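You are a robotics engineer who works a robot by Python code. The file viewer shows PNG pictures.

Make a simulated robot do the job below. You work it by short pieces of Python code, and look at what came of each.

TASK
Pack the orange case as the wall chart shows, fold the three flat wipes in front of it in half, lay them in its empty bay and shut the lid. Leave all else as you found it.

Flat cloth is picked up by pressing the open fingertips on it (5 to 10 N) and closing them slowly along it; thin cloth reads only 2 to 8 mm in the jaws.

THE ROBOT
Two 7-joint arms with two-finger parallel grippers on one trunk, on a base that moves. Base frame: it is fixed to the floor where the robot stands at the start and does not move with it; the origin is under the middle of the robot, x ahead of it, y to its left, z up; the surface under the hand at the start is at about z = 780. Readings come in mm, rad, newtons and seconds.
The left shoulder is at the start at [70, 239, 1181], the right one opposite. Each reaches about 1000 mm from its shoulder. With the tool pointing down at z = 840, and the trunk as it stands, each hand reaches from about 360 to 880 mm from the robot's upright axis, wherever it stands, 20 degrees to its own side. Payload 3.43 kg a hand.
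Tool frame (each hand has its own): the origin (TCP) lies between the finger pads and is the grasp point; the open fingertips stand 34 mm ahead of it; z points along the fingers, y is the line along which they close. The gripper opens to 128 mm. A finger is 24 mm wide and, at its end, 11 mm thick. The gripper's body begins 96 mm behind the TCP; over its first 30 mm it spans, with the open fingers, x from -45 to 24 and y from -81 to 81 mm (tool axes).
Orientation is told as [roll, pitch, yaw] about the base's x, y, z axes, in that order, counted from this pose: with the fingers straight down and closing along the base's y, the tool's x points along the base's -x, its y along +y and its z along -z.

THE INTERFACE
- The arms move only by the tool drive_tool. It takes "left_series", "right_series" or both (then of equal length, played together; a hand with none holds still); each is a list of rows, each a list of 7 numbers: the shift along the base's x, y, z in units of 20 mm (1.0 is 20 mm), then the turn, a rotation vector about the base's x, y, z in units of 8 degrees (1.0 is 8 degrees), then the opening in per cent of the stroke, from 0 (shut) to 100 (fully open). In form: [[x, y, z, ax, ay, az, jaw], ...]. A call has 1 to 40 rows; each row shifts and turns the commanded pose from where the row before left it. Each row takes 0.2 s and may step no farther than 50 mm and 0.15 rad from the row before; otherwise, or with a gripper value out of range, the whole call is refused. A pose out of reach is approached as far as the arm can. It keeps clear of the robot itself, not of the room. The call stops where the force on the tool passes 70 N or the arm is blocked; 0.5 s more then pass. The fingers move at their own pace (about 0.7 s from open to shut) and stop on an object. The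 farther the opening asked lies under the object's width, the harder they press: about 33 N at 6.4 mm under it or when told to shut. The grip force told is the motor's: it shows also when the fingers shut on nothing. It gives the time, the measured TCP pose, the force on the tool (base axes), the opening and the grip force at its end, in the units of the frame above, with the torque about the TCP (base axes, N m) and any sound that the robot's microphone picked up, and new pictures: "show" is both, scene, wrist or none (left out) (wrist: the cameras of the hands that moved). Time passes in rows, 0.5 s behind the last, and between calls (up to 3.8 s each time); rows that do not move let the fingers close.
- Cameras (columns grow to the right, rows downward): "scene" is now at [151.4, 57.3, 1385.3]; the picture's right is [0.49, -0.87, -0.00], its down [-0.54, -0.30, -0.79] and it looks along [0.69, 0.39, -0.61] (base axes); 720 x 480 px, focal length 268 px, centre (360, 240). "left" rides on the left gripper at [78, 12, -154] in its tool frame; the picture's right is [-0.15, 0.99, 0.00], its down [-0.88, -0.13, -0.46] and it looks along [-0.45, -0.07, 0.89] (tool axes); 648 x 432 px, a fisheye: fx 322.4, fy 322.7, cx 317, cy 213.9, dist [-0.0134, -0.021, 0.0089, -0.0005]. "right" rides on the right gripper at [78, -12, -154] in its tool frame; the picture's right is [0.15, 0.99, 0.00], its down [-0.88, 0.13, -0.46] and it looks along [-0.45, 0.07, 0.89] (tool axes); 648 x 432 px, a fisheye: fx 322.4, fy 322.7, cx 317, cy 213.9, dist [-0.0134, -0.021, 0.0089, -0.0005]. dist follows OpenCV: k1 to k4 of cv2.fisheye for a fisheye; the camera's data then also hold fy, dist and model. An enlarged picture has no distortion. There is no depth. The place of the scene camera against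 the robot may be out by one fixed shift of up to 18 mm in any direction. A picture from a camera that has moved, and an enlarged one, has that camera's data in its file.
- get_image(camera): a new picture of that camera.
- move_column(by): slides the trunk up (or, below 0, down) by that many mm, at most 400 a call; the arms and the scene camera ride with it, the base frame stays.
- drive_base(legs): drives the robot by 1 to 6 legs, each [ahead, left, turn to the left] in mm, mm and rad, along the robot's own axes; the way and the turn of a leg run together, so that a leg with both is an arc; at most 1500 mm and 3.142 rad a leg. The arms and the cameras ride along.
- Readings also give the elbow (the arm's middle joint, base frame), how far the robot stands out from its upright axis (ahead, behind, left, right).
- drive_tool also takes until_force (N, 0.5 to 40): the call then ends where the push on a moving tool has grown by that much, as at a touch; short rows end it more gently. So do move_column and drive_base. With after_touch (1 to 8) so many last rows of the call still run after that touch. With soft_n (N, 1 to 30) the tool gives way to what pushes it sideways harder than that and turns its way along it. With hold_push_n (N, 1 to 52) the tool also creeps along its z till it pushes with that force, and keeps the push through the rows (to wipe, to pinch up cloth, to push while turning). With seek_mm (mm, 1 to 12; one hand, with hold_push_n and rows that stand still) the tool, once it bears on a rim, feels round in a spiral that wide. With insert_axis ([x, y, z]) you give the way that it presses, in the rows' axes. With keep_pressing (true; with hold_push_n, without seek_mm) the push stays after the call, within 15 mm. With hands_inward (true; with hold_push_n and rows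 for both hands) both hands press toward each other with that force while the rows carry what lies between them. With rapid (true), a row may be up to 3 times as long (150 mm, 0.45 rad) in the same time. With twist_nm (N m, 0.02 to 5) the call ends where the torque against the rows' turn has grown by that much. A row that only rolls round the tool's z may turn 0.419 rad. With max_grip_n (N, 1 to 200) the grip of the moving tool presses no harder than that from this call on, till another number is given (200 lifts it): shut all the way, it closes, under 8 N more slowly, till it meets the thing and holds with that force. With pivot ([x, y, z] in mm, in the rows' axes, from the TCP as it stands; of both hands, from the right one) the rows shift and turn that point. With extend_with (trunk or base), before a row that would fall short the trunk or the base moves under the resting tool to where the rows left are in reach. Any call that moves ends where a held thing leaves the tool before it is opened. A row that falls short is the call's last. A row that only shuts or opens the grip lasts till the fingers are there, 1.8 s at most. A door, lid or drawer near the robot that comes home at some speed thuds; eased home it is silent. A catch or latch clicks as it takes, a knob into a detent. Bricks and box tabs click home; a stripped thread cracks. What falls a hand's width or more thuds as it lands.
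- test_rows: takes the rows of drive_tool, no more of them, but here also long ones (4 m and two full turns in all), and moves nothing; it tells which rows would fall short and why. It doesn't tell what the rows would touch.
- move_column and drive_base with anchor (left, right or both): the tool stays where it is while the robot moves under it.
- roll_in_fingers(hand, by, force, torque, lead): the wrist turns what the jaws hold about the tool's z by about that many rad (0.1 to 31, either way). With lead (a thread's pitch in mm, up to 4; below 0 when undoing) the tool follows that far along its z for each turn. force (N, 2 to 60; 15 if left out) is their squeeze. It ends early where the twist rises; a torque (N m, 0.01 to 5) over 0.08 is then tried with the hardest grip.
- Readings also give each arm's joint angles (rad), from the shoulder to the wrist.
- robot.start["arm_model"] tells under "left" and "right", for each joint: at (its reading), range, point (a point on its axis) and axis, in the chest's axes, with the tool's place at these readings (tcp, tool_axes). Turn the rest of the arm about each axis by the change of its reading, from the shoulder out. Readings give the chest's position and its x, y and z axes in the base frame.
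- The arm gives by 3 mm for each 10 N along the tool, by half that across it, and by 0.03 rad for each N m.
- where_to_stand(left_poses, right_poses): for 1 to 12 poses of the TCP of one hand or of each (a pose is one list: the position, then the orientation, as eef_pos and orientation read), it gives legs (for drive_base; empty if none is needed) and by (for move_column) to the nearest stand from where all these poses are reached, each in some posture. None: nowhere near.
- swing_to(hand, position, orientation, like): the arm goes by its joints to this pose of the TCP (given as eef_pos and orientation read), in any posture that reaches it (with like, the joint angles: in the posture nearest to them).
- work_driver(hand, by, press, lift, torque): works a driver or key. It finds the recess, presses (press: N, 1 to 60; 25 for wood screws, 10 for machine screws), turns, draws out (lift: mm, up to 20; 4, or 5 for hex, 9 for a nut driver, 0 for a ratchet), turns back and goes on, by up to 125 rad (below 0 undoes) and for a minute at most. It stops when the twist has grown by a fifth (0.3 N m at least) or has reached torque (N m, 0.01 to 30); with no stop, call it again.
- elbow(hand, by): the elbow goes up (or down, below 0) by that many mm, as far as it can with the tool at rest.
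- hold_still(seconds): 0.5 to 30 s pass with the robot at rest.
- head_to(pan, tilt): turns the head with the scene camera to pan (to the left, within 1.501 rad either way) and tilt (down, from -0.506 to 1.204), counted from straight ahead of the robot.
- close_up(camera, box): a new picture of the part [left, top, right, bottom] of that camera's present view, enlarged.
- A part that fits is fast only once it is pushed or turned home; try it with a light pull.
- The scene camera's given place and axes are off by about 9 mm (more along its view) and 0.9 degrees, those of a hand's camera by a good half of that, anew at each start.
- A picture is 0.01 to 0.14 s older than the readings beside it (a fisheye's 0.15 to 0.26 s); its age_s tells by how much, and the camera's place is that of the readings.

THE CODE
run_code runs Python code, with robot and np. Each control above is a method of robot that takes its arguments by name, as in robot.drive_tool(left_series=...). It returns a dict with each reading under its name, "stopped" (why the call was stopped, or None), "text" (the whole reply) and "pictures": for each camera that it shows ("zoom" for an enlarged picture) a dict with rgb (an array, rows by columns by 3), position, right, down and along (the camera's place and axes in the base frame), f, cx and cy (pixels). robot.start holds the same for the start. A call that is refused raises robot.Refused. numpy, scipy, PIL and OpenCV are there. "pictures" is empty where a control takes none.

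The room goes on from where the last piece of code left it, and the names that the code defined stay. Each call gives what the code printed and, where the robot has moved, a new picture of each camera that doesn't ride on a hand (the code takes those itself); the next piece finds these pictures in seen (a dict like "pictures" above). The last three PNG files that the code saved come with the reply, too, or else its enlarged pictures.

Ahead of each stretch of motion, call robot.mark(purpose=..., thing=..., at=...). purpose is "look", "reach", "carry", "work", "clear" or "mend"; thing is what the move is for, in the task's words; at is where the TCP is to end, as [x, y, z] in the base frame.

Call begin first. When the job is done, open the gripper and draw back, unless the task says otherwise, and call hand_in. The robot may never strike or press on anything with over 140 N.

Request:
begin()

```text
The code runs in /workdir/runs/start0.
time_s: 0.0
left_eef_pos: [423.6, 449.8, 1060.3]
left_orientation: [0.0, 0.003, 0.0]
left_force: [0.0, 0.0, 0.0]
left_torque: [0.0, 0.0, 0.0]
left_finger_gap: 127.9
left_finger_force: 0.2
left_joint angles: [-0.258, 1.929, 0.365, 2.168, -1.236, 1.449, -2.454]
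left_elbow: [141.0, 636.0, 1329.0]
right_eef_pos: [595.5, 33.7, 1077.5]
right_orientation: [-0.002, 0.002, -0.002]
right_force: [0.0, 0.0, 0.0]
right_torque: [0.0, 0.0, 0.0]
right_finger_gap: 127.9
right_finger_force: 0.0
right_joint angles: [1.759, 0.185, -1.475, 1.52, -1.395, 1.709, -1.784]
right_elbow: [489.0, -287.0, 1264.0]
trunk travel left (down, up): [-661.0, 279.0]
robot x, y, heading: [-1.2, -0.9, 0.002]
stands out: [640.0, 300.0, 720.0, 350.0]
chest position: [4.2, 2.2, 1180.7]
chest axes: [[1.0, 0.0, -0.0036], [0.0, 1.0, -0.0019], [0.0036, 0.0019, 1.0]]
head pan, tilt: [0.517, 0.658]
at 0 s; pictures: scene
```

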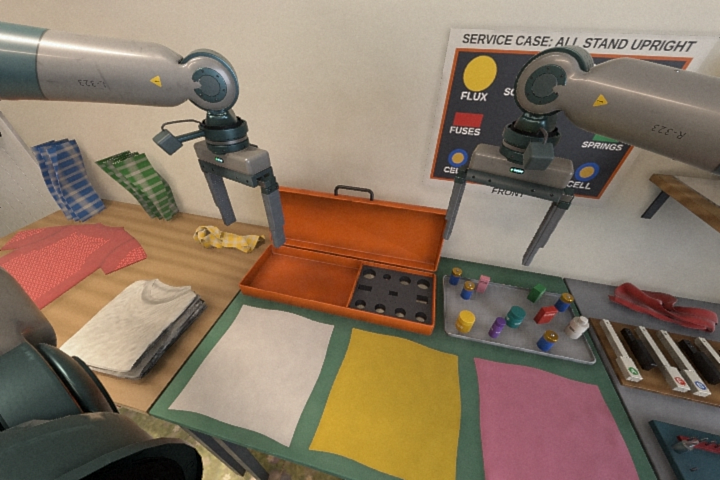

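```python
from PIL import Image
import json
print(robot.start.keys())
for k,v in robot.start.items():
    if k not in ('pictures','text'): print(k, v)
def save(p,name,scale=1):
    im=Image.fromarray(p['rgb'])
    if scale!=1: im=im.resize((int(im.width*scale),int(im.height*scale)),Image.LANCZOS)
    im.save(name)
s0=robot.start['pictures']['scene']
print({k:v for k,v in s0.items() if k!='rgb'})
r=robot.close_up(camera='scene',box=[420,15,720,215]); zc=r['pictures']['zoom']; save(zc,'chart.png')
print({k:v for k,v in zc.items() if k!='rgb'}, zc['rgb'].shape)
r=robot.close_up(camera='scene',box=[430,255,610,375]); zt=r['pictures']['zoom']; save(zt,'tray.png')
r=robot.close_up(camera='scene',box=[225,175,465,335]); zk=r['pictures']['zoom']; save(zk,'case.png')
```

```text
dict_keys(['stopped', 'text', 'time_s', 'left_eef_pos', 'left_orientation', 'left_force', 'left_torque', 'left_finger_gap', 'left_finger_force', 'left_joint angles', 'left_elbow', 'right_eef_pos', 'right_orientation', 'right_force', 'right_torque', 'right_finger_gap', 'right_finger_force', 'right_joint angles', 'right_elbow', 'trunk travel left (down, up)', 'robot x, y, heading', 'stands out', 'chest position', 'chest axes', 'head pan, tilt', 'pictures', 'arm_model'])
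stopped None
time_s 0.0
left_eef_pos [423.6, 449.8, 1060.3]
left_orientation [0.0, 0.003, 0.0]
left_force [0.0, 0.0, 0.0]
left_torque [0.0, 0.0, 0.0]
left_finger_gap 127.9
left_finger_force 0.2
left_joint angles [-0.258, 1.929, 0.365, 2.168, -1.236, 1.449, -2.454]
left_elbow [141.0, 636.0, 1329.0]
right_eef_pos [595.5, 33.7, 1077.5]
right_orientation [-0.002, 0.002, -0.002]
right_force [0.0, 0.0, 0.0]
right_torque [0.0, 0.0, 0.0]
right_finger_gap 127.9
right_finger_force 0.0
right_joint angles [1.759, 0.185, -1.475, 1.52, -1.395, 1.709, -1.784]
right_elbow [489.0, -287.0, 1264.0]
trunk travel left (down, up) [-661.0, 279.0]
robot x, y, heading [-1.2, -0.9, 0.002]
stands out [640.0, 300.0, 720.0, 350.0]
chest position [4.2, 2.2, 1180.7]
chest axes [[1.0, 0.0, -0.0036], [0.0, 1.0, -0.0019], [0.0036, 0.0019, 1.0]]
head pan, tilt [0.517, 0.658]
arm_model {'left': {'at': [-0.25883, 1.92946, 0.36477, 2.16752, -1.23587, 1.4495, -2.45428], 'range': [[-1.15192, 2.96706], [-0.40143, 2.56563], [-2.56563, 2.56563], [0.03491, 2.51327], [-2.86234, 2.86234], [-2.00713, 2.00713], [-3.00197, 3.00197]], 'point': [[65.8, 161.1, 0.9], [65.8, 237.2, 1.0], [77.1, 357.5, 44.9], [136.0, 634.0, 150.1], [239.2, 589.2, 148.0], [414.9, 445.1, 120.6], [415.1, 445.2, 65.6]], 'axis': [[0.0, -1.0, -0.0019], [0.9676, 0.0005, -0.2526], [-0.0886, -0.9357, -0.3414], [0.1243, 0.3297, -0.9359], [-0.7676, 0.6296, 0.1198], [0.6347, 0.7728, 0.0054], [-0.0044, -0.0034, 1.0]], 'slides': [False, False, False, False, False, False, False], 'tcp': [415.9, 445.8, -115.4], 'tool_axes': [[-1.0, 0.0002, -0.0044], [0.0002, 1.0, 0.0034], [0.0044, 0.0034, -1.0]]}, 'right': {'at': [1.75859, 0.18588, -1.47445, 1.52105, -1.39382, 1.7078, -1.78373], 'range': [[-1.15192, 2.96706], [-0.40143, 2.56563], [-2.56563, 2.56563], [0.03491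, 2.51327], [-2.86234, 2.86234], [-2.00713, 2.00713], [-3.00197, 3.00197]], 'point': [[65.8, -165.5, 0.3], [65.8, -241.6, 0.1], [189.8, -265.4, 24.1], [484.4, -289.0, 84.4], [538.2, -192.4, 105.4], [586.3, 29.1, 137.5], [586.6, 29.2, 82.5]], 'axis': [[0.0, -1.0, -0.0019], [0.1902, 0.0018, -0.9817], [0.9648, -0.1851, 0.1866], [-0.2068, -0.0964, 0.9736], [0.2101, 0.9676, 0.1404], [-0.9771, 0.2129, -0.0056], [0.0063, 0.0025, -1.0]], 'slides': [False, False, False, False, False, False, False], 'tcp': [587.8, 29.6, -98.5], 'tool_axes': [[-1.0, 0.0017, -0.0063], [0.0017, 1.0, 0.0025], [0.0063, 0.0025, -1.0]]}}
{'position': array([ 151.4,   57.3, 1385.3]), 'right': array([ 4.933e-01, -8.698e-01, -2.000e-04]), 'down': array([-0.535 , -0.3033, -0.7886]), 'along': array([ 0.6859,  0.3891, -0.6149]), 'f': 268.3, 'cx': 360.0, 'cy': 240.0, 'age_s': 0.031}
{'position': array([ 151.4,   57.3, 1385.3]), 'right': array([ 4.933e-01, -8.698e-01, -2.000e-04]), 'down': array([-0.535 , -0.3033, -0.7886]), 'along': array([ 0.6859,  0.3891, -0.6149]), 'f': 643.8, 'cx': -144.0, 'cy': 540.0, 'age_s': 0.031} (480, 720, 3)
at 0 s; pictures: chart.png, tray.png, case.png
```

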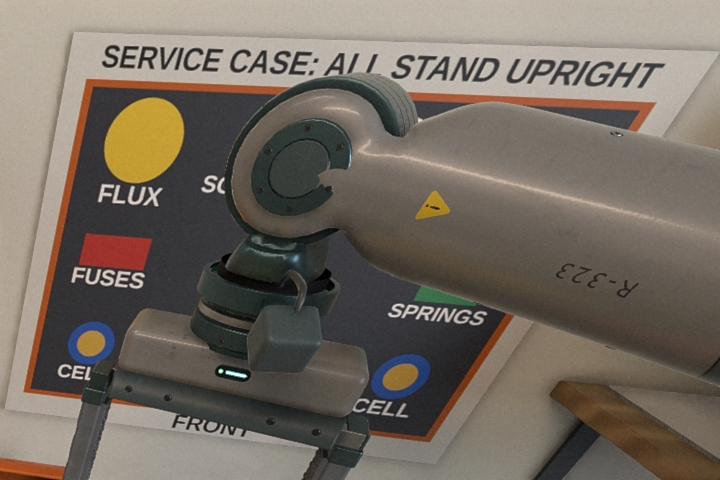

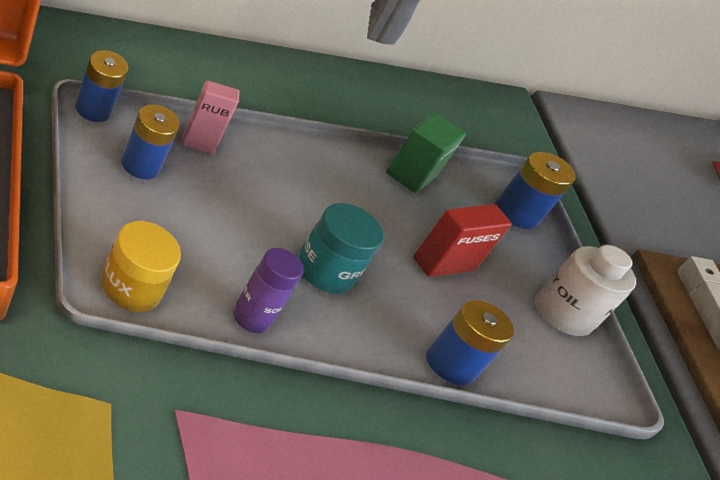

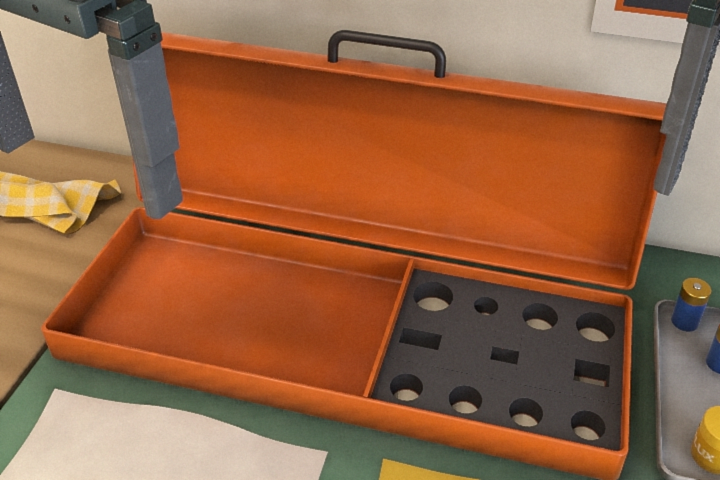

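```python
L0=robot.get_image(camera='left')['pictures']['left']; save(L0,'l0.png',1.6)
R0=robot.get_image(camera='right')['pictures']['right']; save(R0,'r0.png',1.6)
for p in (L0,R0): print({k:v for k,v in p.items() if k!='rgb'})
save(s0,'s0.png',2)
```

```text
{'position': array([ 346. ,  461.7, 1214.1]), 'right': array([1.468e-01, 9.892e-01, 6.000e-04]), 'down': array([ 0.8815, -0.1312,  0.4537]), 'along': array([ 0.4488, -0.066 , -0.8912]), 'f': 322.4, 'cx': 317.0, 'cy': 213.9, 'fy': 322.7, 'dist': array([-0.0134, -0.021 ,  0.0089, -0.0005]), 'model': 'fisheye', 'age_s': 0.223}
{'position': array([ 516.8,   22.1, 1230.9]), 'right': array([-0.1445,  0.9895, -0.    ]), 'down': array([0.8809, 0.1286, 0.4556]), 'along': array([ 0.4508,  0.0658, -0.8902]), 'f': 322.4, 'cx': 317.0, 'cy': 213.9, 'fy': 322.7, 'dist': array([-0.0134, -0.021 ,  0.0089, -0.0005]), 'model': 'fisheye', 'age_s': 0.182}
at 0 s; pictures: l0.png, r0.png, s0.png
```

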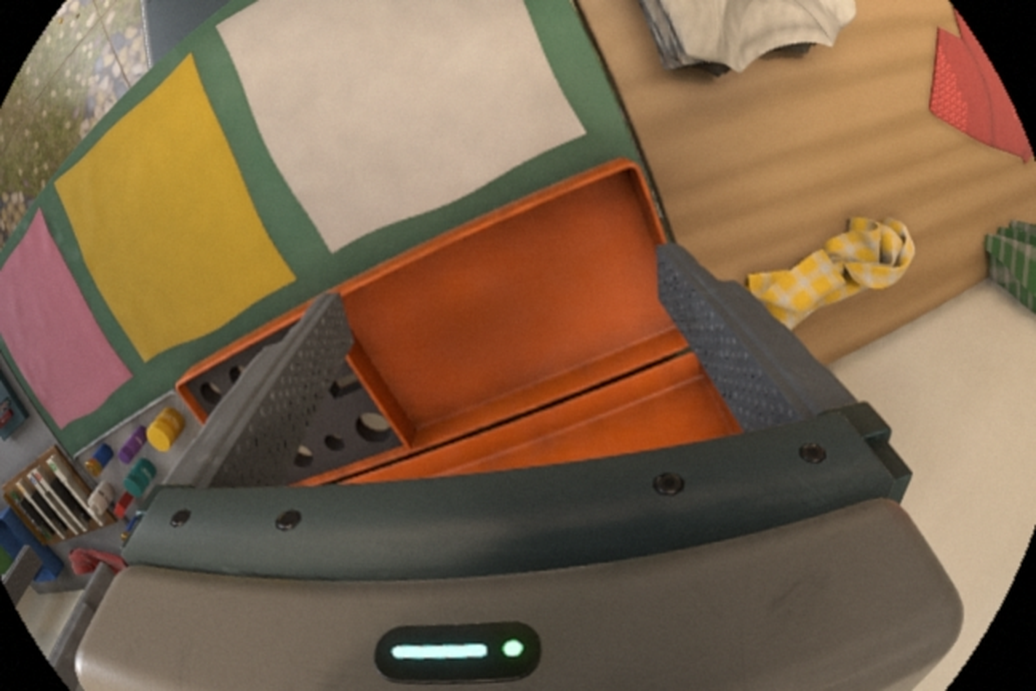

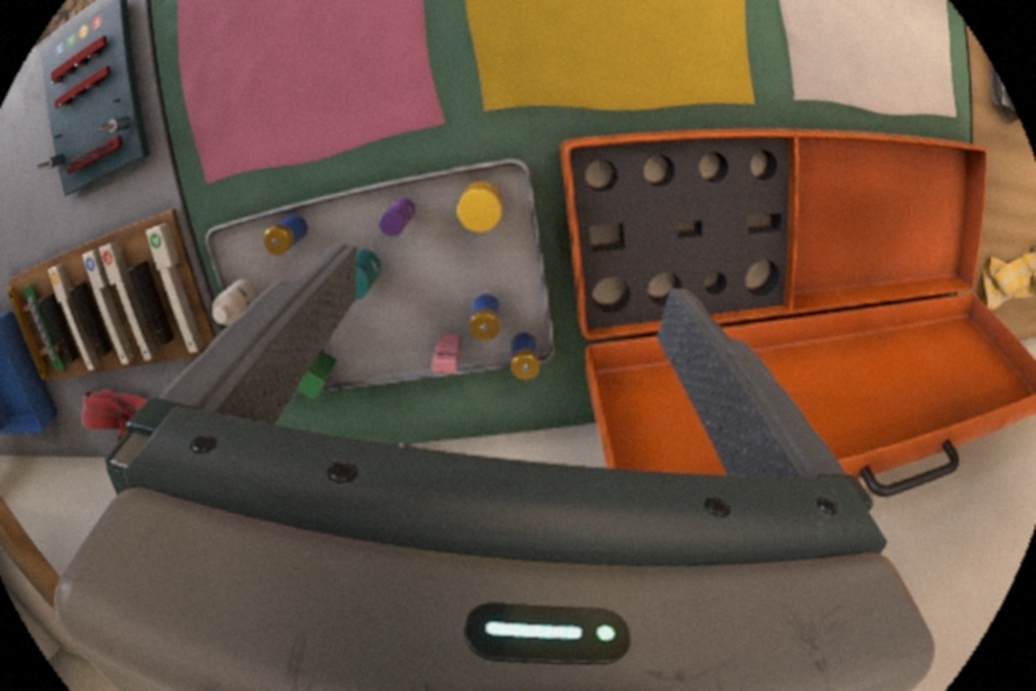

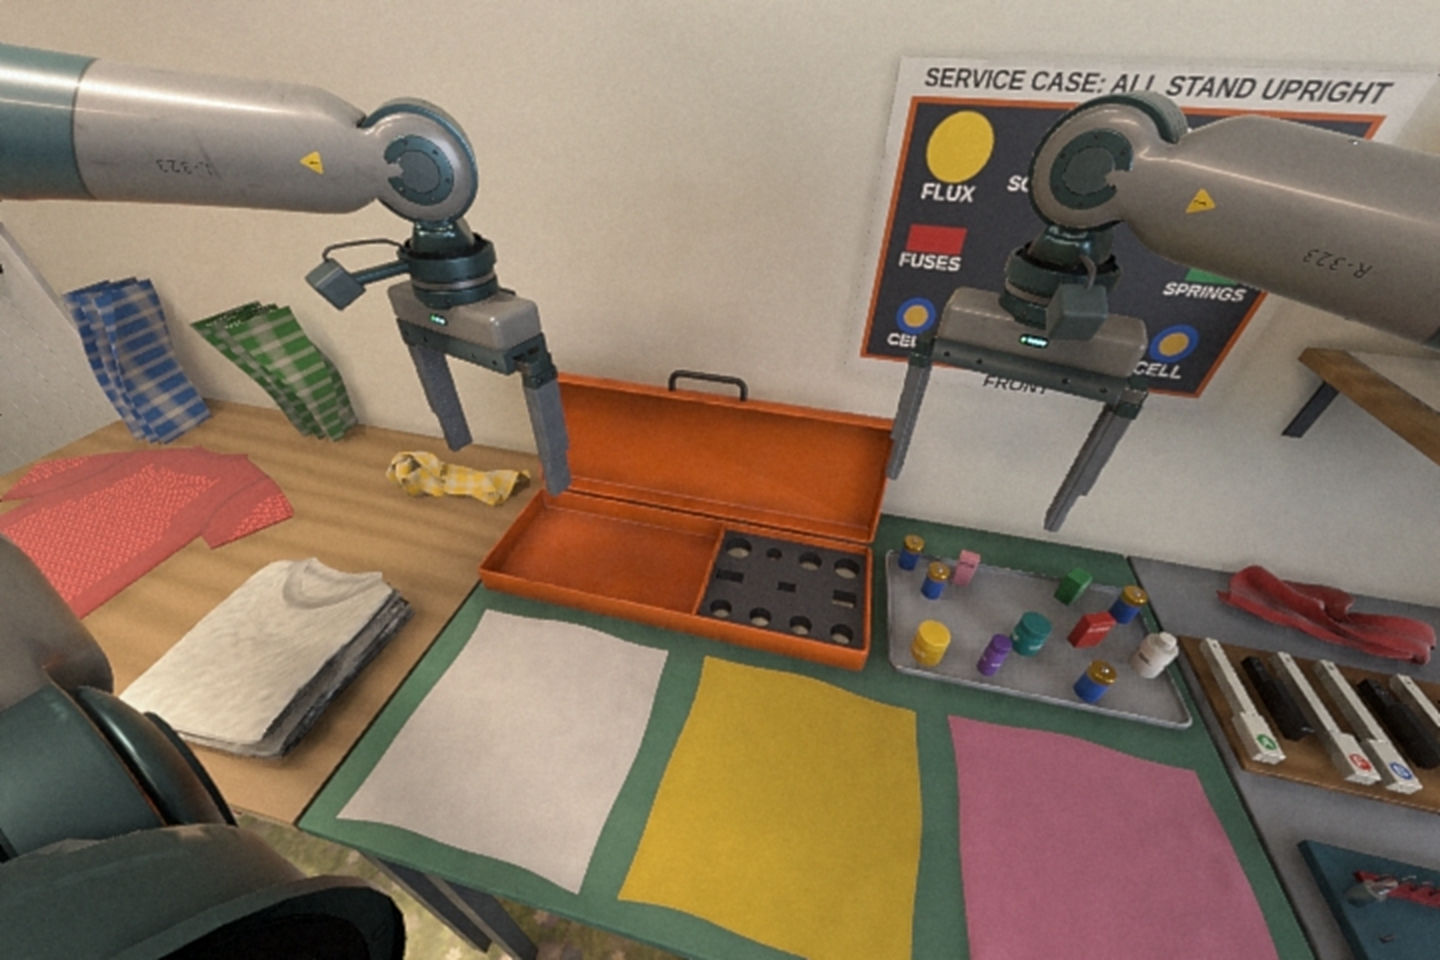

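```python
import cv2
from scipy.spatial.transform import Rotation as Rot
def proj(p,X):
    X=np.asarray(X,float); d=X-np.asarray(p['position'])
    x=d@np.asarray(p['right']); y=d@np.asarray(p['down']); z=d@np.asarray(p['along'])
    if p.get('model')=='fisheye':
        r=np.hypot(x,y); th=np.arctan2(r,z); k=p['dist']
        td=th*(1+k[0]*th**2+k[1]*th**4+k[2]*th**6+k[3]*th**8)
        s=td/np.maximum(r,1e-9)
        return np.stack([p['cx']+p['f']*x*s,p['cy']+p['fy']*y*s],-1)
    z=np.where(z>1,z,np.nan)
    return np.stack([p['cx']+p['f']*x/z,p['cy']+p.get('fy',p['f'])*y/z],-1)
def ray(p,u,v):
    x=(u-p['cx'])/p['f']; y=(v-p['cy'])/p.get('fy',p['f'])
    if p.get('model')=='fisheye':
        td=np.hypot(x,y); th=td; k=p['dist']
        for _ in range(20): th=td/(1+k[0]*th**2+k[1]*th**4+k[2]*th**6+k[3]*th**8)
        s=np.sin(th)/max(td,1e-9); d=np.array([x*s,y*s,np.cos(th)])
    else: d=np.array([x,y,1.])
    d=d[0]*np.asarray(p['right'])+d[1]*np.asarray(p['down'])+d[2]*np.asarray(p['along'])
    return d/np.linalg.norm(d)
def onz(p,u,v,z):
    d=ray(p,u,v); o=np.asarray(p['position']); return o+d*(z-o[2])/d[2]
def tri(obs):
    A=np.zeros((3,3)); b=np.zeros(3)
    for p,u,v in obs:
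        d=ray(p,u,v); M=np.eye(3)-np.outer(d,d); A+=M; b+=M@np.asarray(p['position'])
    X=np.linalg.solve(A,b)
    return X,[float(np.linalg.norm(np.cross(X-p['position'],ray(p,u,v)))) for p,u,v in obs]
def top(p,z,xr,yr,s=1.0,grid=50):
    # picture: up=+x, left=+y
    xs=np.arange(xr[1],xr[0],-1/s); ys=np.arange(yr[1],yr[0],-1/s)
    X,Y=np.meshgrid(xs,ys,indexing='ij')
    uv=proj(p,np.stack([X,Y,np.full_like(X,z)],-1)); uv=np.nan_to_num(uv,nan=-10).astype(np.float32)
    im=cv2.remap(p['rgb'],uv[...,0],uv[...,1],cv2.INTER_CUBIC).copy()
    if grid:
        ov=im.copy()
        for x in range(int(np.ceil(xr[0]/grid))*grid,int(xr[1])+1,grid):
            r=int(round((xr[1]-x)*s)); cv2.line(ov,(0,r),(im.shape[1],r),(255,255,255),1); cv2.putText(im,str(x),(2,r-2),0,0.4,(0,255,255),1);cv2.putText(ov,str(x),(2,r-2),0,0.4,(0,255,255),1)
        for y in range(int(np.ceil(yr[0]/grid))*grid,int(yr[1])+1,grid):
            c=int(round((yr[1]-y)*s)); cv2.line(ov,(c,0),(c,im.shape[0]),(255,255,255),1); cv2.putText(im,str(y),(c+2,12),0,0.4,(0,255,255),1);cv2.putText(ov,str(y),(c+2,12),0,0.4,(0,255,255),1)
        im=cv2.addWeighted(im,0.7,ov,0.3,0)
    return im
Image.fromarray(top(s0,780,(100,950),(-400,800),1.0)).save('t0.png')
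Image.fromarray(top(R0,780,(100,950),(-400,800),1.0)).save('t1.png')
Image.fromarray(top(L0,780,(100,950),(-400,800),1.0)).save('t2.png')
```

```text
at 0 s; pictures: t0.png, t1.png, t2.png
```

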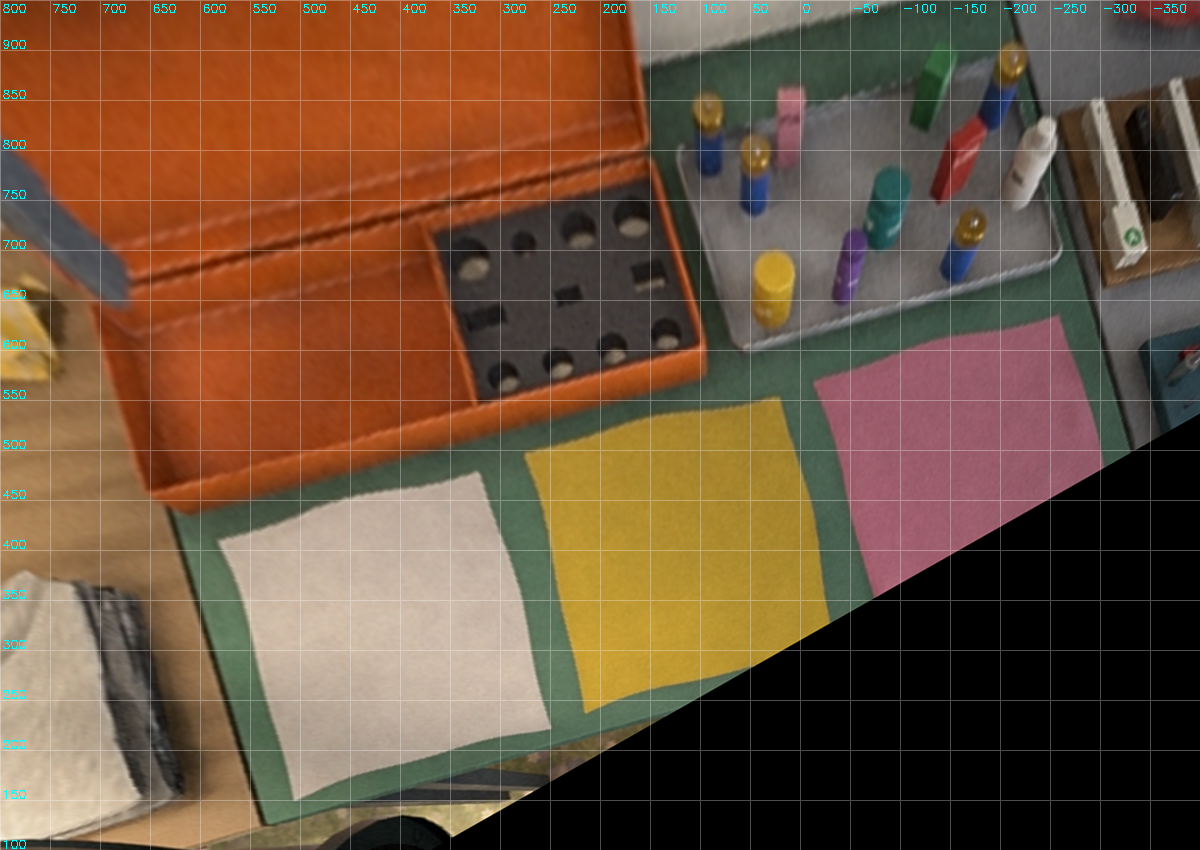

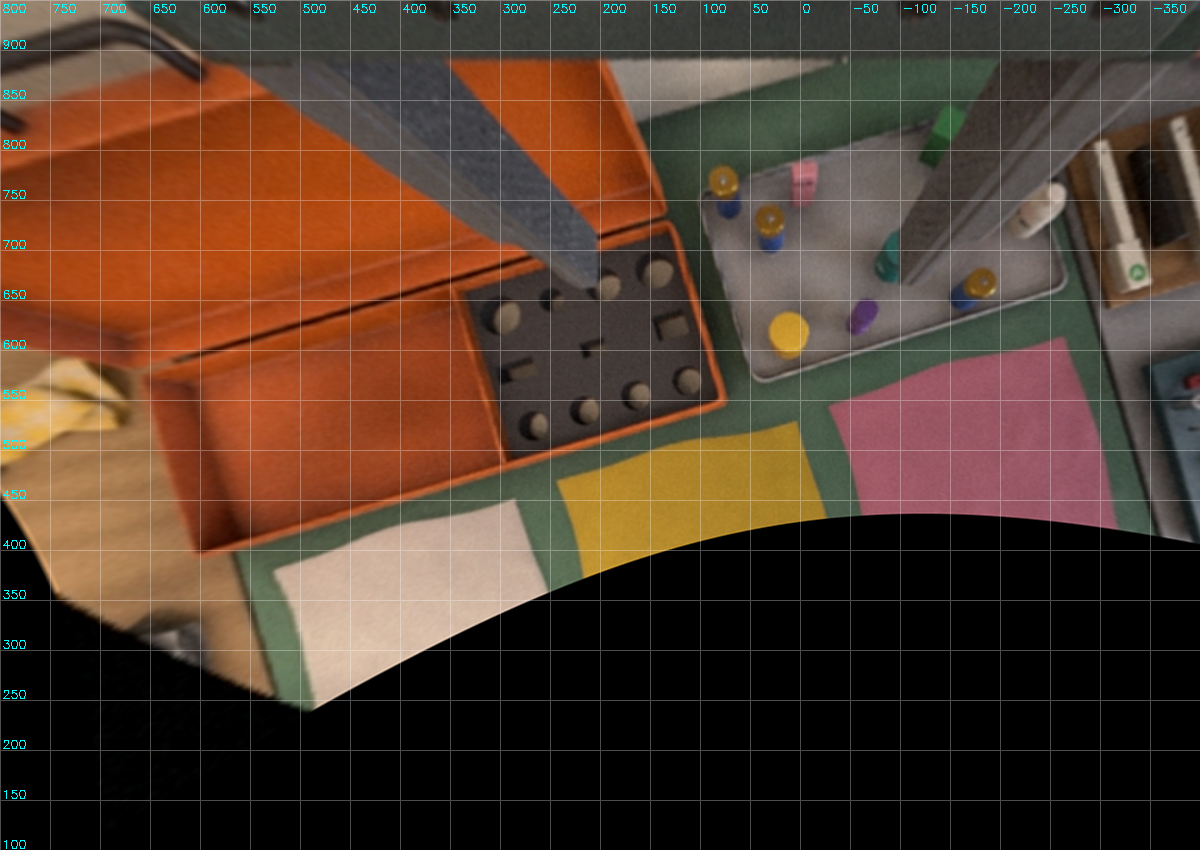

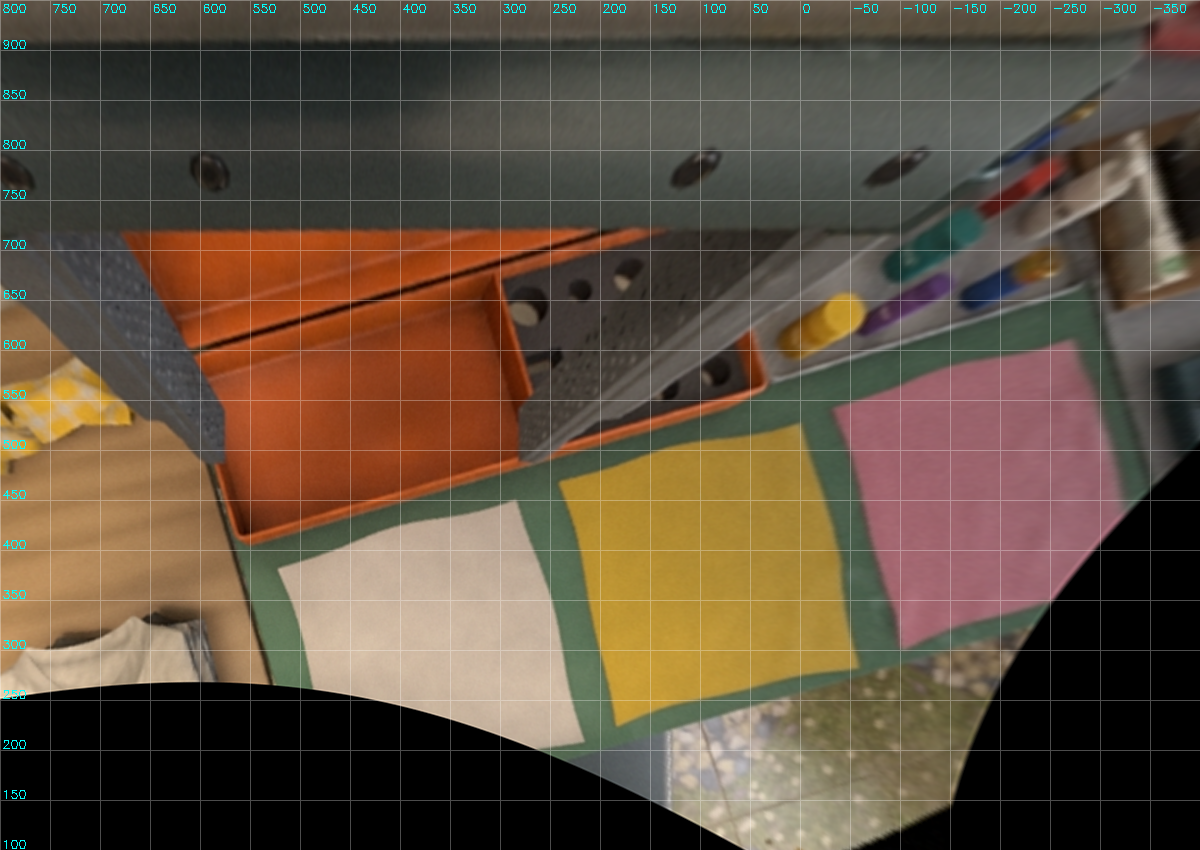

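```python
def zoom(cam,box,name=None):
    p=robot.close_up(camera=cam,box=[int(b) for b in box])['pictures']['zoom']
    if name: save(p,name)
    return p
Rf=zoom('right',[335,70,515,220],'rf.png')
Rt=zoom('right',[120,85,360,255],'rt.png')
Sf=zoom('scene',[340,255,445,335],'sf.png')
for p in (Rf,Rt,Sf): print({k:v for k,v in p.items() if k!='rgb'},p['rgb'].shape)
```

```text
{'position': array([ 516.8,   22.1, 1230.9]), 'right': array([-0.1445,  0.9895, -0.    ]), 'down': array([0.8809, 0.1286, 0.4556]), 'along': array([ 0.4508,  0.0658, -0.8902]), 'f': 890.4, 'cx': -49.9, 'cy': 567.3, 'age_s': 0.182} (648, 648, 3)
{'position': array([ 516.8,   22.1, 1230.9]), 'right': array([-0.1445,  0.9895, -0.    ]), 'down': array([0.8809, 0.1286, 0.4556]), 'along': array([ 0.4508,  0.0658, -0.8902]), 'f': 715.9, 'cx': 545.8, 'cy': 449.2, 'age_s': 0.182} (648, 648, 3)
{'position': array([ 151.4,   57.3, 1385.3]), 'right': array([ 4.933e-01, -8.698e-01, -2.000e-04]), 'down': array([-0.535 , -0.3033, -0.7886]), 'along': array([ 0.6859,  0.3891, -0.6149]), 'f': 1609.6, 'cx': 165.0, 'cy': -90.0, 'age_s': 0.031} (480, 720, 3)
at 0 s; pictures: rf.png, rt.png, sf.png
```

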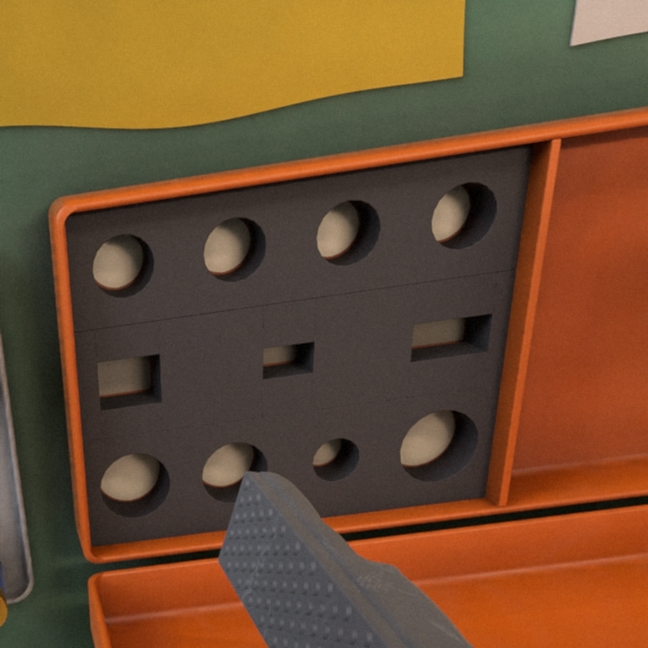

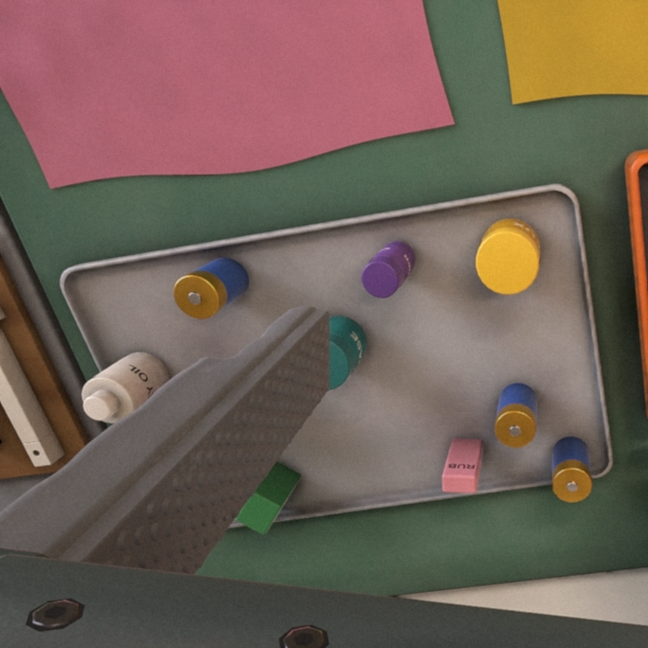

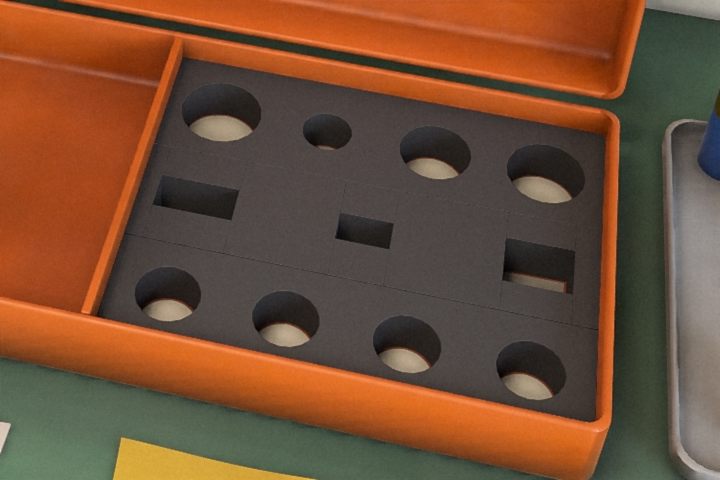

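```python
def zat(cam,base,X,half):
    u,v=proj(base,X); H,W=base['rgb'].shape[:2]
    hx=half*(1.5 if cam=='scene' else 1); hy=half
    l=np.clip(u-hx,0,W-2*hx); t=np.clip(v-hy,0,H-2*hy)
    return zoom(cam,[l,t,l+2*hx,t+2*hy])
def montage(ims,n,name):
    h=max(i.shape[0] for i in ims); w=max(i.shape[1] for i in ims)
    m=np.zeros((h*int(np.ceil(len(ims)/n)),w*n,3),np.uint8)
    for k,i in enumerate(ims): m[k//n*h:k//n*h+i.shape[0],k%n*w:k%n*w+i.shape[1]]=i
    Image.fromarray(m).save(name)
cs={'wFL':((410,582),(382,523),(-1,1)),'wFR':((478,321),(450,284),(1,-1)),'wNR':((222,250),(208,216),(-1,-1)),'wNL':((150,508),None,(-1,1)),
'yFL':((495,275),(469,241),(1,1)),'yFR':((553,21),(527,1),(1,-1)),'yNL':((238,215),(225,184),(-1,1)),'yNR':(None,(283,-58),(-1,-1)),
'pFL':((569,-15),(543,-32),(1,1)),'pFR':((634,-259),(611,-268),(1,-1)),'pNL':(None,(302,-101),(-1,1))}
cs['wFL']=((410,582),(382,523),(1,1))
th0=np.radians(15.5); U=np.array([np.cos(th0),np.sin(th0),0]); V=np.array([-np.sin(th0),np.cos(th0),0])
def corner(p,c,sg,z=781,hw=15,s=6):
    xr=(c[0]-hw,c[0]+hw); yr=(c[1]-hw,c[1]+hw)
    im=top(p,z,xr,yr,s,grid=0); f=cv2.GaussianBlur(im.astype(np.float32),(0,0),1.5)
    g=f[...,0]-f[...,1]*0.85
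    lo,hi=np.percentile(g,30),np.percentile(g,95)
    m=(g>(lo+hi)/2).astype(np.uint8)
    n,lab,st,_=cv2.connectedComponentsWithStats(m); k=1+np.argmax(st[1:,4]); r,cc=np.nonzero(lab==k)
    P=np.stack([xr[1]-r/s,yr[1]-cc/s,np.full(len(r),z)],1)
    sc=P@(sg[0]*U+sg[1]*V); i=np.argsort(-sc)[:6]; X=P[i].mean(0)
    cv2.circle(im,(int((yr[1]-X[1])*s),int((xr[1]-X[0])*s)),3,(0,0,255),1)
    return X,im
obs0={}; ims=[]
for n,(a,b,sg) in cs.items():
    for cam,base,c in (('scene',s0,a),('left',L0,b),('right',R0,b)):
        if c is None or (cam=='right' and n[1]=='N'): 
            ims.append(np.zeros((180,180,3),np.uint8)); continue
        p=zat(cam,base,[c[0],c[1],780],40); X,im=corner(p,c,sg); ims.append(im)
        obs0[n,cam]=(p,)+tuple(proj(p,X)); print(n,cam,X.round(1))
montage(ims,9,'m.png')
```

```text
wFL scene [408.7 579.1 781. ]
wFL left [382.5 523.1 781. ]
wFL right [380.6 526.6 781. ]
wFR scene [477.4 319.7 781. ]
wFR left [451.1 285.4 781. ]
wFR right [452.  286.5 781. ]
wNR scene [221.6 248.1 781. ]
wNR left [209.8 217.4 781. ]
wNL scene [149.4 503.6 781. ]
yFL scene [495.5 274.1 781. ]
yFL left [468.7 243.  781. ]
yFL right [470.  244.2 781. ]
yFR scene [552.2  20.4 781. ]
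yFR left [527.5   1.9 781. ]
yFR right [529.7   5.  781. ]
yNL scene [237.1 214.  781. ]
yNL left [224.9 185.5 781. ]
yNR left [283.7 -56.6 781. ]
pFL scene [567.1 -13.5 781. ]
pFL left [542.2 -30.2 781. ]
pFL right [544.9 -27.  781. ]
pFR scene [ 633.2 -258.3  781. ]
pFR left [ 611.4 -269.5  781. ]
pFR right [ 614.4 -261.5  781. ]
pNL left [301.3 -99.4 781. ]
at 0 s; pictures: m.png
```

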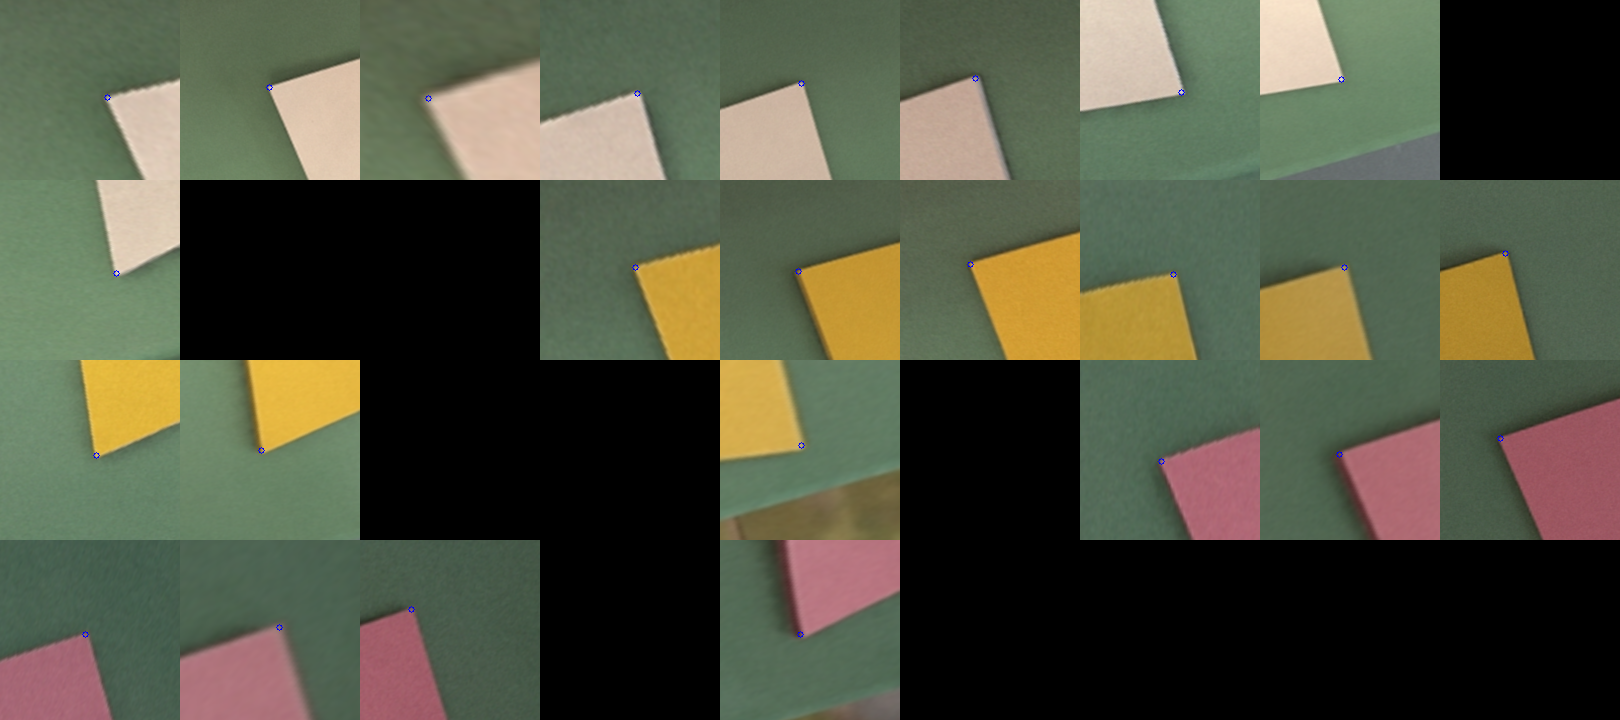

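```python
from scipy.optimize import least_squares
CAL={'scene':np.zeros(6),'left':np.zeros(6),'right':np.zeros(6)}
def fix(p,cam,c=None):
    c=CAL[cam] if c is None else c
    Rm=np.stack([p['right'],p['down'],p['along']],1); u_,_,vt=np.linalg.svd(Rm); Rm=u_@vt
    q=dict(p); q['position']=np.asarray(p['position'])+Rm@c[:3]
    R2=Rm@Rot.from_rotvec(np.radians(c[3:])).as_matrix()
    q['right'],q['down'],q['along']=R2[:,0],R2[:,1],R2[:,2]
    return q
OBS=[(n,cam,o[0],o[1],o[2]) for (n,cam),o in obs0.items()]
def add(n,cam,p,u,v): OBS.append((n,cam,p,u,v))
# foam rectangular pocket corners (top surface)
for n,a,b in [('fuBL',(161,176),(488,350)),('fuBR',(239,189),(412,361)),('fuFR',(233,220),(412,324)),('fuFL',(153,206),(491,314)),
 ('ruBL',(339,213),(313,372)),('ruBR',(393,222),(263,378)),('ruFR',(390,249),(263,348)),('ruFL',(335,239),(314,341)),
 ('spBL',(506,238),(161,402)),('spBR',(575,249),(101,410)),('spFR',(572,294),(98,362)),('spFL',(501,282),(160,354))]:
    add(n,'scene',Sf,*a); add(n,'right',Rf,*b)
for n,a,b in [('nub1',(109,61),(572,486)),('nub2',(158,120),(515,430)),('nub3',(489,318),(194,298))]:
    add(n,'scene',zt,*a); add(n,'right',Rt,*b)
def BA(extra=None,verbose=True):
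    names=sorted({o[0] for o in OBS if sum(1 for q in OBS if q[0]==o[0])>1})
    X0=np.array([tri([(fix(o[2],o[1]),o[3],o[4]) for o in OBS if o[0]==n])[0] for n in names])
    ob=[o for o in OBS if o[0] in names]; idx={n:i for i,n in enumerate(names)}
    cams=['scene','left','right']
    def res(x):
        c={k:x[6*i:6*i+6] for i,k in enumerate(cams)}; zt_,zf_=x[18:20]; P=x[20:].reshape(-1,3); r=[]
        for n,cam,p,u,v in ob:
            q=fix(p,cam,c[cam]); d=ray(q,u,v); e=P[idx[n]]-q['position']; r+=list((e-d*(e@d))/0.5)
        r+=list(c['scene']/[12,12,14,.6,.6,.6])
        for k in ('left','right'): r+=list(c[k]/[2.5,2.5,3.5,.35,.35,.35])
        for n in names:
            if n[0] in 'wyp' and n[1] in 'FN' and len(n)==3: r.append((P[idx[n],2]-zt_)/0.5)
            if n[:2] in ('fu','ru','sp') and n[2] in 'FB': r.append((P[idx[n],2]-zf_)/0.3)
        r.append((zt_-782)/4)
        if extra: r+=list(extra(c,{n:P[i] for n,i in idx.items()},zt_,zf_))
        return np.array(r)
    x0=np.r_[CAL['scene'],CAL['left'],CAL['right'],782,810,X0.ravel()]
    s=least_squares(res,x0,loss='soft_l1')
    for i,k in enumerate(cams): CAL[k]=s.x[6*i:6*i+6].copy()
    P={n:s.x[20+3*i:23+3*i] for n,i in idx.items()}
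    if verbose:
        print('cost',s.cost,'zt,zf',s.x[18:20]); 
        for k in cams: print(k,CAL[k].round(2))
        for n in names: print(n,P[n].round(1),np.round(tri([(fix(o[2],o[1]),o[3],o[4]) for o in OBS if o[0]==n])[1],1))
    return P
np.set_printoptions(suppress=True,linewidth=160)
P=BA()
```

```text
cost 12.443905318195865 zt,zf [779.69766865 805.27400217]
scene [ 2.37 26.59 11.34 -0.79  0.57 -1.23]
left [-0.68  0.55 -0.39 -0.05  0.26 -0.06]
right [ 0.92  0.27 -1.97 -0.04 -0.45  0.04]
fuBL [580.9 288.8 805.2] [0. 0.]
fuBR [591.6 254.8 805.3] [0. 0.]
fuFL [564.3 283.2 805.2] [0.3 0.3]
fuFR [574.6 248.5 805.3] [0.1 0.1]
nub1 [743.2  69.8 833.3] [0.3 0.3]
nub2 [711.6  28.4 827.3] [0. 0.]
nub3 [ 652.9 -162.8  831.7] [0.1 0.1]
pFL [544.8 -29.7 779.6] [0.1 0.  0.1]
pFR [ 614.3 -267.4  779.7] [0.1 0.  0.1]
ruBL [603.  209.8 805.2] [0. 0.]
ruBR [609.7 186.9 805.3] [0.3 0.3]
ruFL [588.6 205.3 805.3] [0.1 0.1]
ruFR [595.5 182.2 805.3] [0.1 0.1]
spBL [627.9 140.7 805.2] [0.1 0.1]
spBR [636.7 112.4 805.3] [0.1 0.1]
spFL [604.6 134.2 805.2] [0.3 0.3]
spFR [613.2 105.7 805.3] [0.1 0.1]
wFL [383.2 524.4 780. ] [0.2 0.1 0.2]
wFR [452.7 285.7 779.5] [0.1 0.1 0.1]
wNR [211.2 217.3 779.8] [0.1 0.1]
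yFL [470.6 243.3 779.5] [0.1 0.  0.1]
yFR [529.8   2.7 779.7] [0.1 0.1 0. ]
yNL [226.3 185.3 779.7] [0. 0.]
at 0 s; pictures: none, as the robot has not moved
```

```python
s0f=fix(s0,'scene')
Image.fromarray(top(fix(Rf,'right'),805.3,(490,720),(70,350),3.5,grid=20)).save('t0.png')
St1=zoom('scene',[435,258,525,345],'st1.png')
St2=zoom('scene',[500,272,600,360],'st2.png')
print(St1['rgb'].shape,St2['rgb'].shape)
```

```text
(480, 720, 3) (480, 720, 3)
at 0 s; pictures: t0.png, st1.png, st2.png
```

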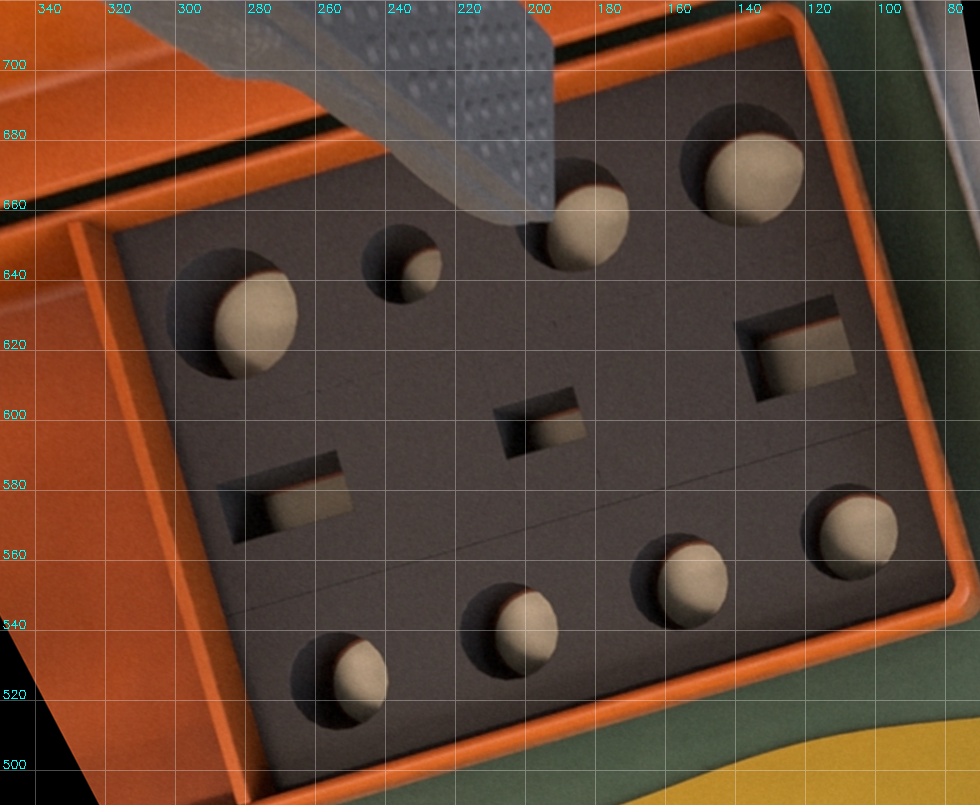

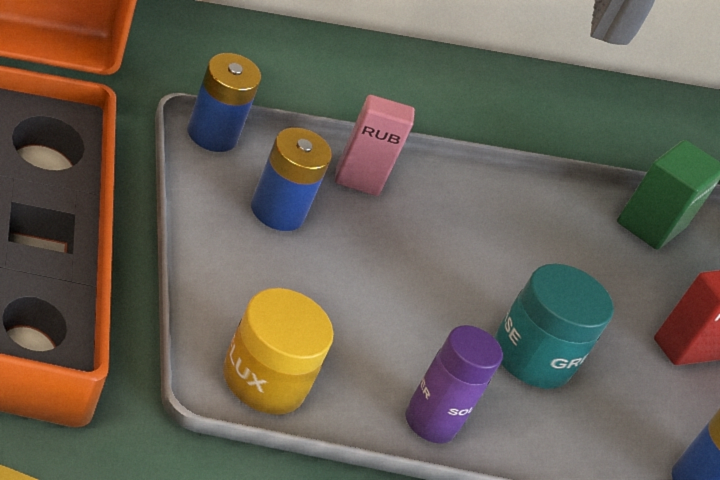

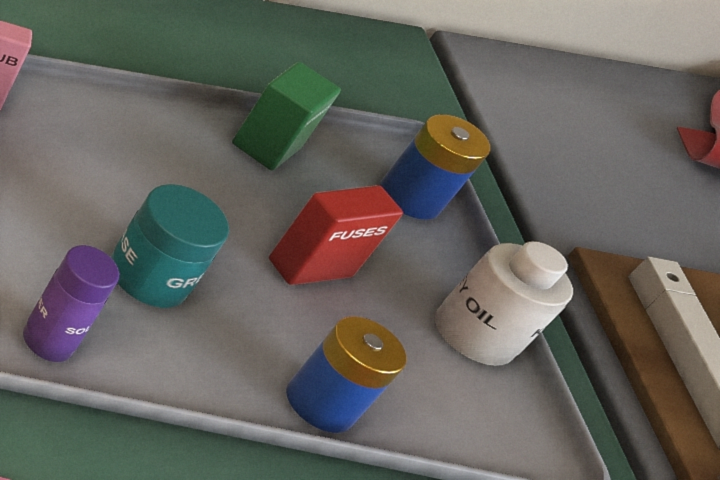

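```python
from scipy.spatial import ConvexHull
from scipy.ndimage import map_coordinates
def cylpts(q):
    x,y,r,z0,z1=q[:5]; a=np.linspace(0,2*np.pi,48,endpoint=False)
    c=np.stack([x+r*np.cos(a),y+r*np.sin(a)],1)
    return np.r_[np.c_[c,np.full(48,z0)],np.c_[c,np.full(48,z1)]]
def boxpts(q,b=0.8):
    x,y,a,L,W,z0,z1=q[:7]; a=np.radians(a); e1=np.array([-np.sin(a),np.cos(a),0]); e2=np.array([np.cos(a),np.sin(a),0]); o=[]
    for s1 in(-1,1):
        for s2 in(-1,1):
            for s3,z in((1,z0),(-1,z1)):
                for k in range(3):
                    bb=[b,b,b]; bb[k]=0
                    o.append(np.array([x,y,z+s3*bb[2]])+s1*e1*(L/2-bb[0])+s2*e2*(W/2-bb[1]))
    return np.array(o)
def hull(p,pts):
    uv=proj(p,pts); h=ConvexHull(uv); return uv[h.vertices],h.equations
def edgepts(p,pts,w,step=2.5,mask=None):
    hv,eq=hull(p,pts); img=cv2.GaussianBlur(p['rgb'].astype(np.float32),(0,0),0.9); H,W=img.shape[:2]
    cl=np.r_[hv,hv[:1]]; sl=np.r_[0,np.cumsum(np.linalg.norm(np.diff(cl,axis=0),axis=1))]
    t=np.arange(0,sl[-1],step); S=np.stack([np.interp(t,sl,cl[:,0]),np.interp(t,sl,cl[:,1])],1)
    N=eq[np.argmax(S@eq[:,:2].T+eq[:,2],1),:2]; o=np.arange(-w,w+.01,0.25); out=[]
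    for s,n in zip(S,N):
        if not(w+1<s[0]<W-w-2 and w+1<s[1]<H-w-2): continue
        if mask is not None and mask(s): continue
        xy=s+o[:,None]*n; c=np.stack([map_coordinates(img[...,k],[xy[:,1],xy[:,0]],order=1) for k in range(3)],1)
        lg=np.log(c+12); ch=lg-lg.mean(1,keepdims=True)*0.7
        g=np.linalg.norm(ch[4:]-ch[:-4],axis=1); i=np.argmax(g)
        if 0<i<len(g)-1 and g[i]>0.03: out.append(xy[i+2])
    return np.array(out).reshape(-1,2)
def fitsil(model,q,views,sig,ws=(7,4,2.5,2),masks=None):
    q=np.array(q,float); q0=q.copy(); sig=np.array(sig,float)
    for w in ws:
        E=[edgepts(p,model(q),w,mask=None if masks is None else masks[i]) for i,p in enumerate(views)]
        def res(x):
            r=[]
            for p,e in zip(views,E):
                if len(e): 
                    _,eq=hull(p,model(x)); r+=list(np.max(e@eq[:,:2].T+eq[:,2],1)/0.6)
            return np.r_[r,(x-q0)/sig]
        q=least_squares(res,q,loss='cauchy',x_scale=np.minimum(sig,1),diff_step=1e-6).x
    return q
def draw(p,ptsl,scale=1,col=(0,255,255)):
    im=cv2.resize(p['rgb'],None,fx=scale,fy=scale,interpolation=cv2.INTER_CUBIC)
    for pts in ptsl:
        try: hv,_=hull(p,pts)
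        except Exception: continue
        cv2.polylines(im,[np.int32(((hv+.5)*scale-.5)*16)],True,col,1,cv2.LINE_AA,4)
    return im
S1=fix(St1,'scene'); S2=fix(St2,'scene'); RT=fix(Rt,'right')
for n,o in {'flux':[(S1,286,323),(RT,507,262)],'solder':[(S1,473,348),(RT,380,279)],'c1':[(S1,235,68),(RT,572,486)],'c2':[(S1,305,145),(RT,515,430)],'c3':[(S2,373,342),(RT,194,298)],'oil':[(S2,544,259),(RT,97,405)],'rub':[(S1,390,107),(RT,459,484)]}.items(): print(n,*[np.round(a,1) for a in tri(o)])
for n,(u,v) in {'grease':(187,216),'c4':(460,133),'fuse':(358,204),'spring':(305,84)}.items():
    for z in (822,830): print(n,onz(S2,u,v,z).round(1))
print('bases')
for n,(p,u,v) in {'flux':(S1,265,379),'solder':(S1,434,416),'grease':(S1,542,354),'c2':(S1,280,208),'c4':(S2,415,192)}.items(): print(n,onz(p,u,v,782).round(1))
for n,l in {'fuse':[(269,258),(287,285),(352,278)],'spring':[(233,143),(273,170)]}.items(): print(n,[onz(S2,u,v,782).round(1) for u,v in l])
print('fuse top',[onz(S2,u,v,826).round(1) for u,v in [(315,192),(380,185),(403,212),(337,221)]])
print('spr top',[onz(S2,u,v,826).round(1) for u,v in [(269,82),(300,62),(341,88),(309,108)]])
print('rub',[onz(S1,u,v,782).round(1) for u,v in [(336,183),(379,195)]],[onz(S1,u,v,826).round(1) for u,v in [(369,95),(414,105),(412,121),(366,110)]])
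```

```text
flux [609.1  11.8 824.3] [0.6 0.6]
solder [625.4 -56.8 837.4] [0.2 0.2]
c1 [743.3  69.7 833.1] [0.2 0.2]
c2 [708.8  28.2 833.1] [0.1 0.1]
c3 [ 653.2 -163.2  831. ] [0. 0.]
oil [ 723.5 -220.7  843. ] [0.2 0.2]
rub [748.5  -2.2 839.6] [0.2 0.2]
grease [690.9 -93.8 822. ]
grease [682.8 -91.6 830. ]
c4 [ 810.6 -202.2  822. ]
c4 [ 800.6 -198.4  830. ]
fuse [ 738.3 -160.5  822. ]
fuse [ 729.4 -157.3  830. ]
spring [ 806.7 -136.7  822. ]
spring [ 796.8 -133.9  830. ]
bases
flux [610.8  10.7 782. ]
solder [630.2 -58.1 782. ]
grease [689.3 -96.  782. ]
c2 [714.   27.4 782. ]
c4 [ 805.3 -200.6  782. ]
fuse [array([ 725.5, -140.3,  782. ]), array([ 713.5, -148.4,  782. ]), array([ 733.3, -174.5,  782. ])]
spring [array([ 792.5, -120.6,  782. ]), array([ 784. , -139.1,  782. ])]
fuse top [array([ 731.3, -141.8,  826. ]), array([ 751.1, -167.5,  826. ]), array([ 739.4, -176.5,  826. ]), array([ 718.5, -150.9,  826. ])]
spr top [array([ 794. , -119.9,  826. ]), array([ 816.7, -132.5,  826. ]), array([ 808. , -150.6,  826. ]), array([ 785.6, -137.6,  826. ])]
rub [array([745.3,   6.4, 782. ]), array([748.5, -14.1, 782. ])] [array([767.4,   7.2, 826. ]), array([771.9, -13.5, 826. ]), array([760. , -14.5, 826. ]), array([755.9,   6.6, 826. ])]
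at 0 s; pictures: none, as the robot has not moved
```

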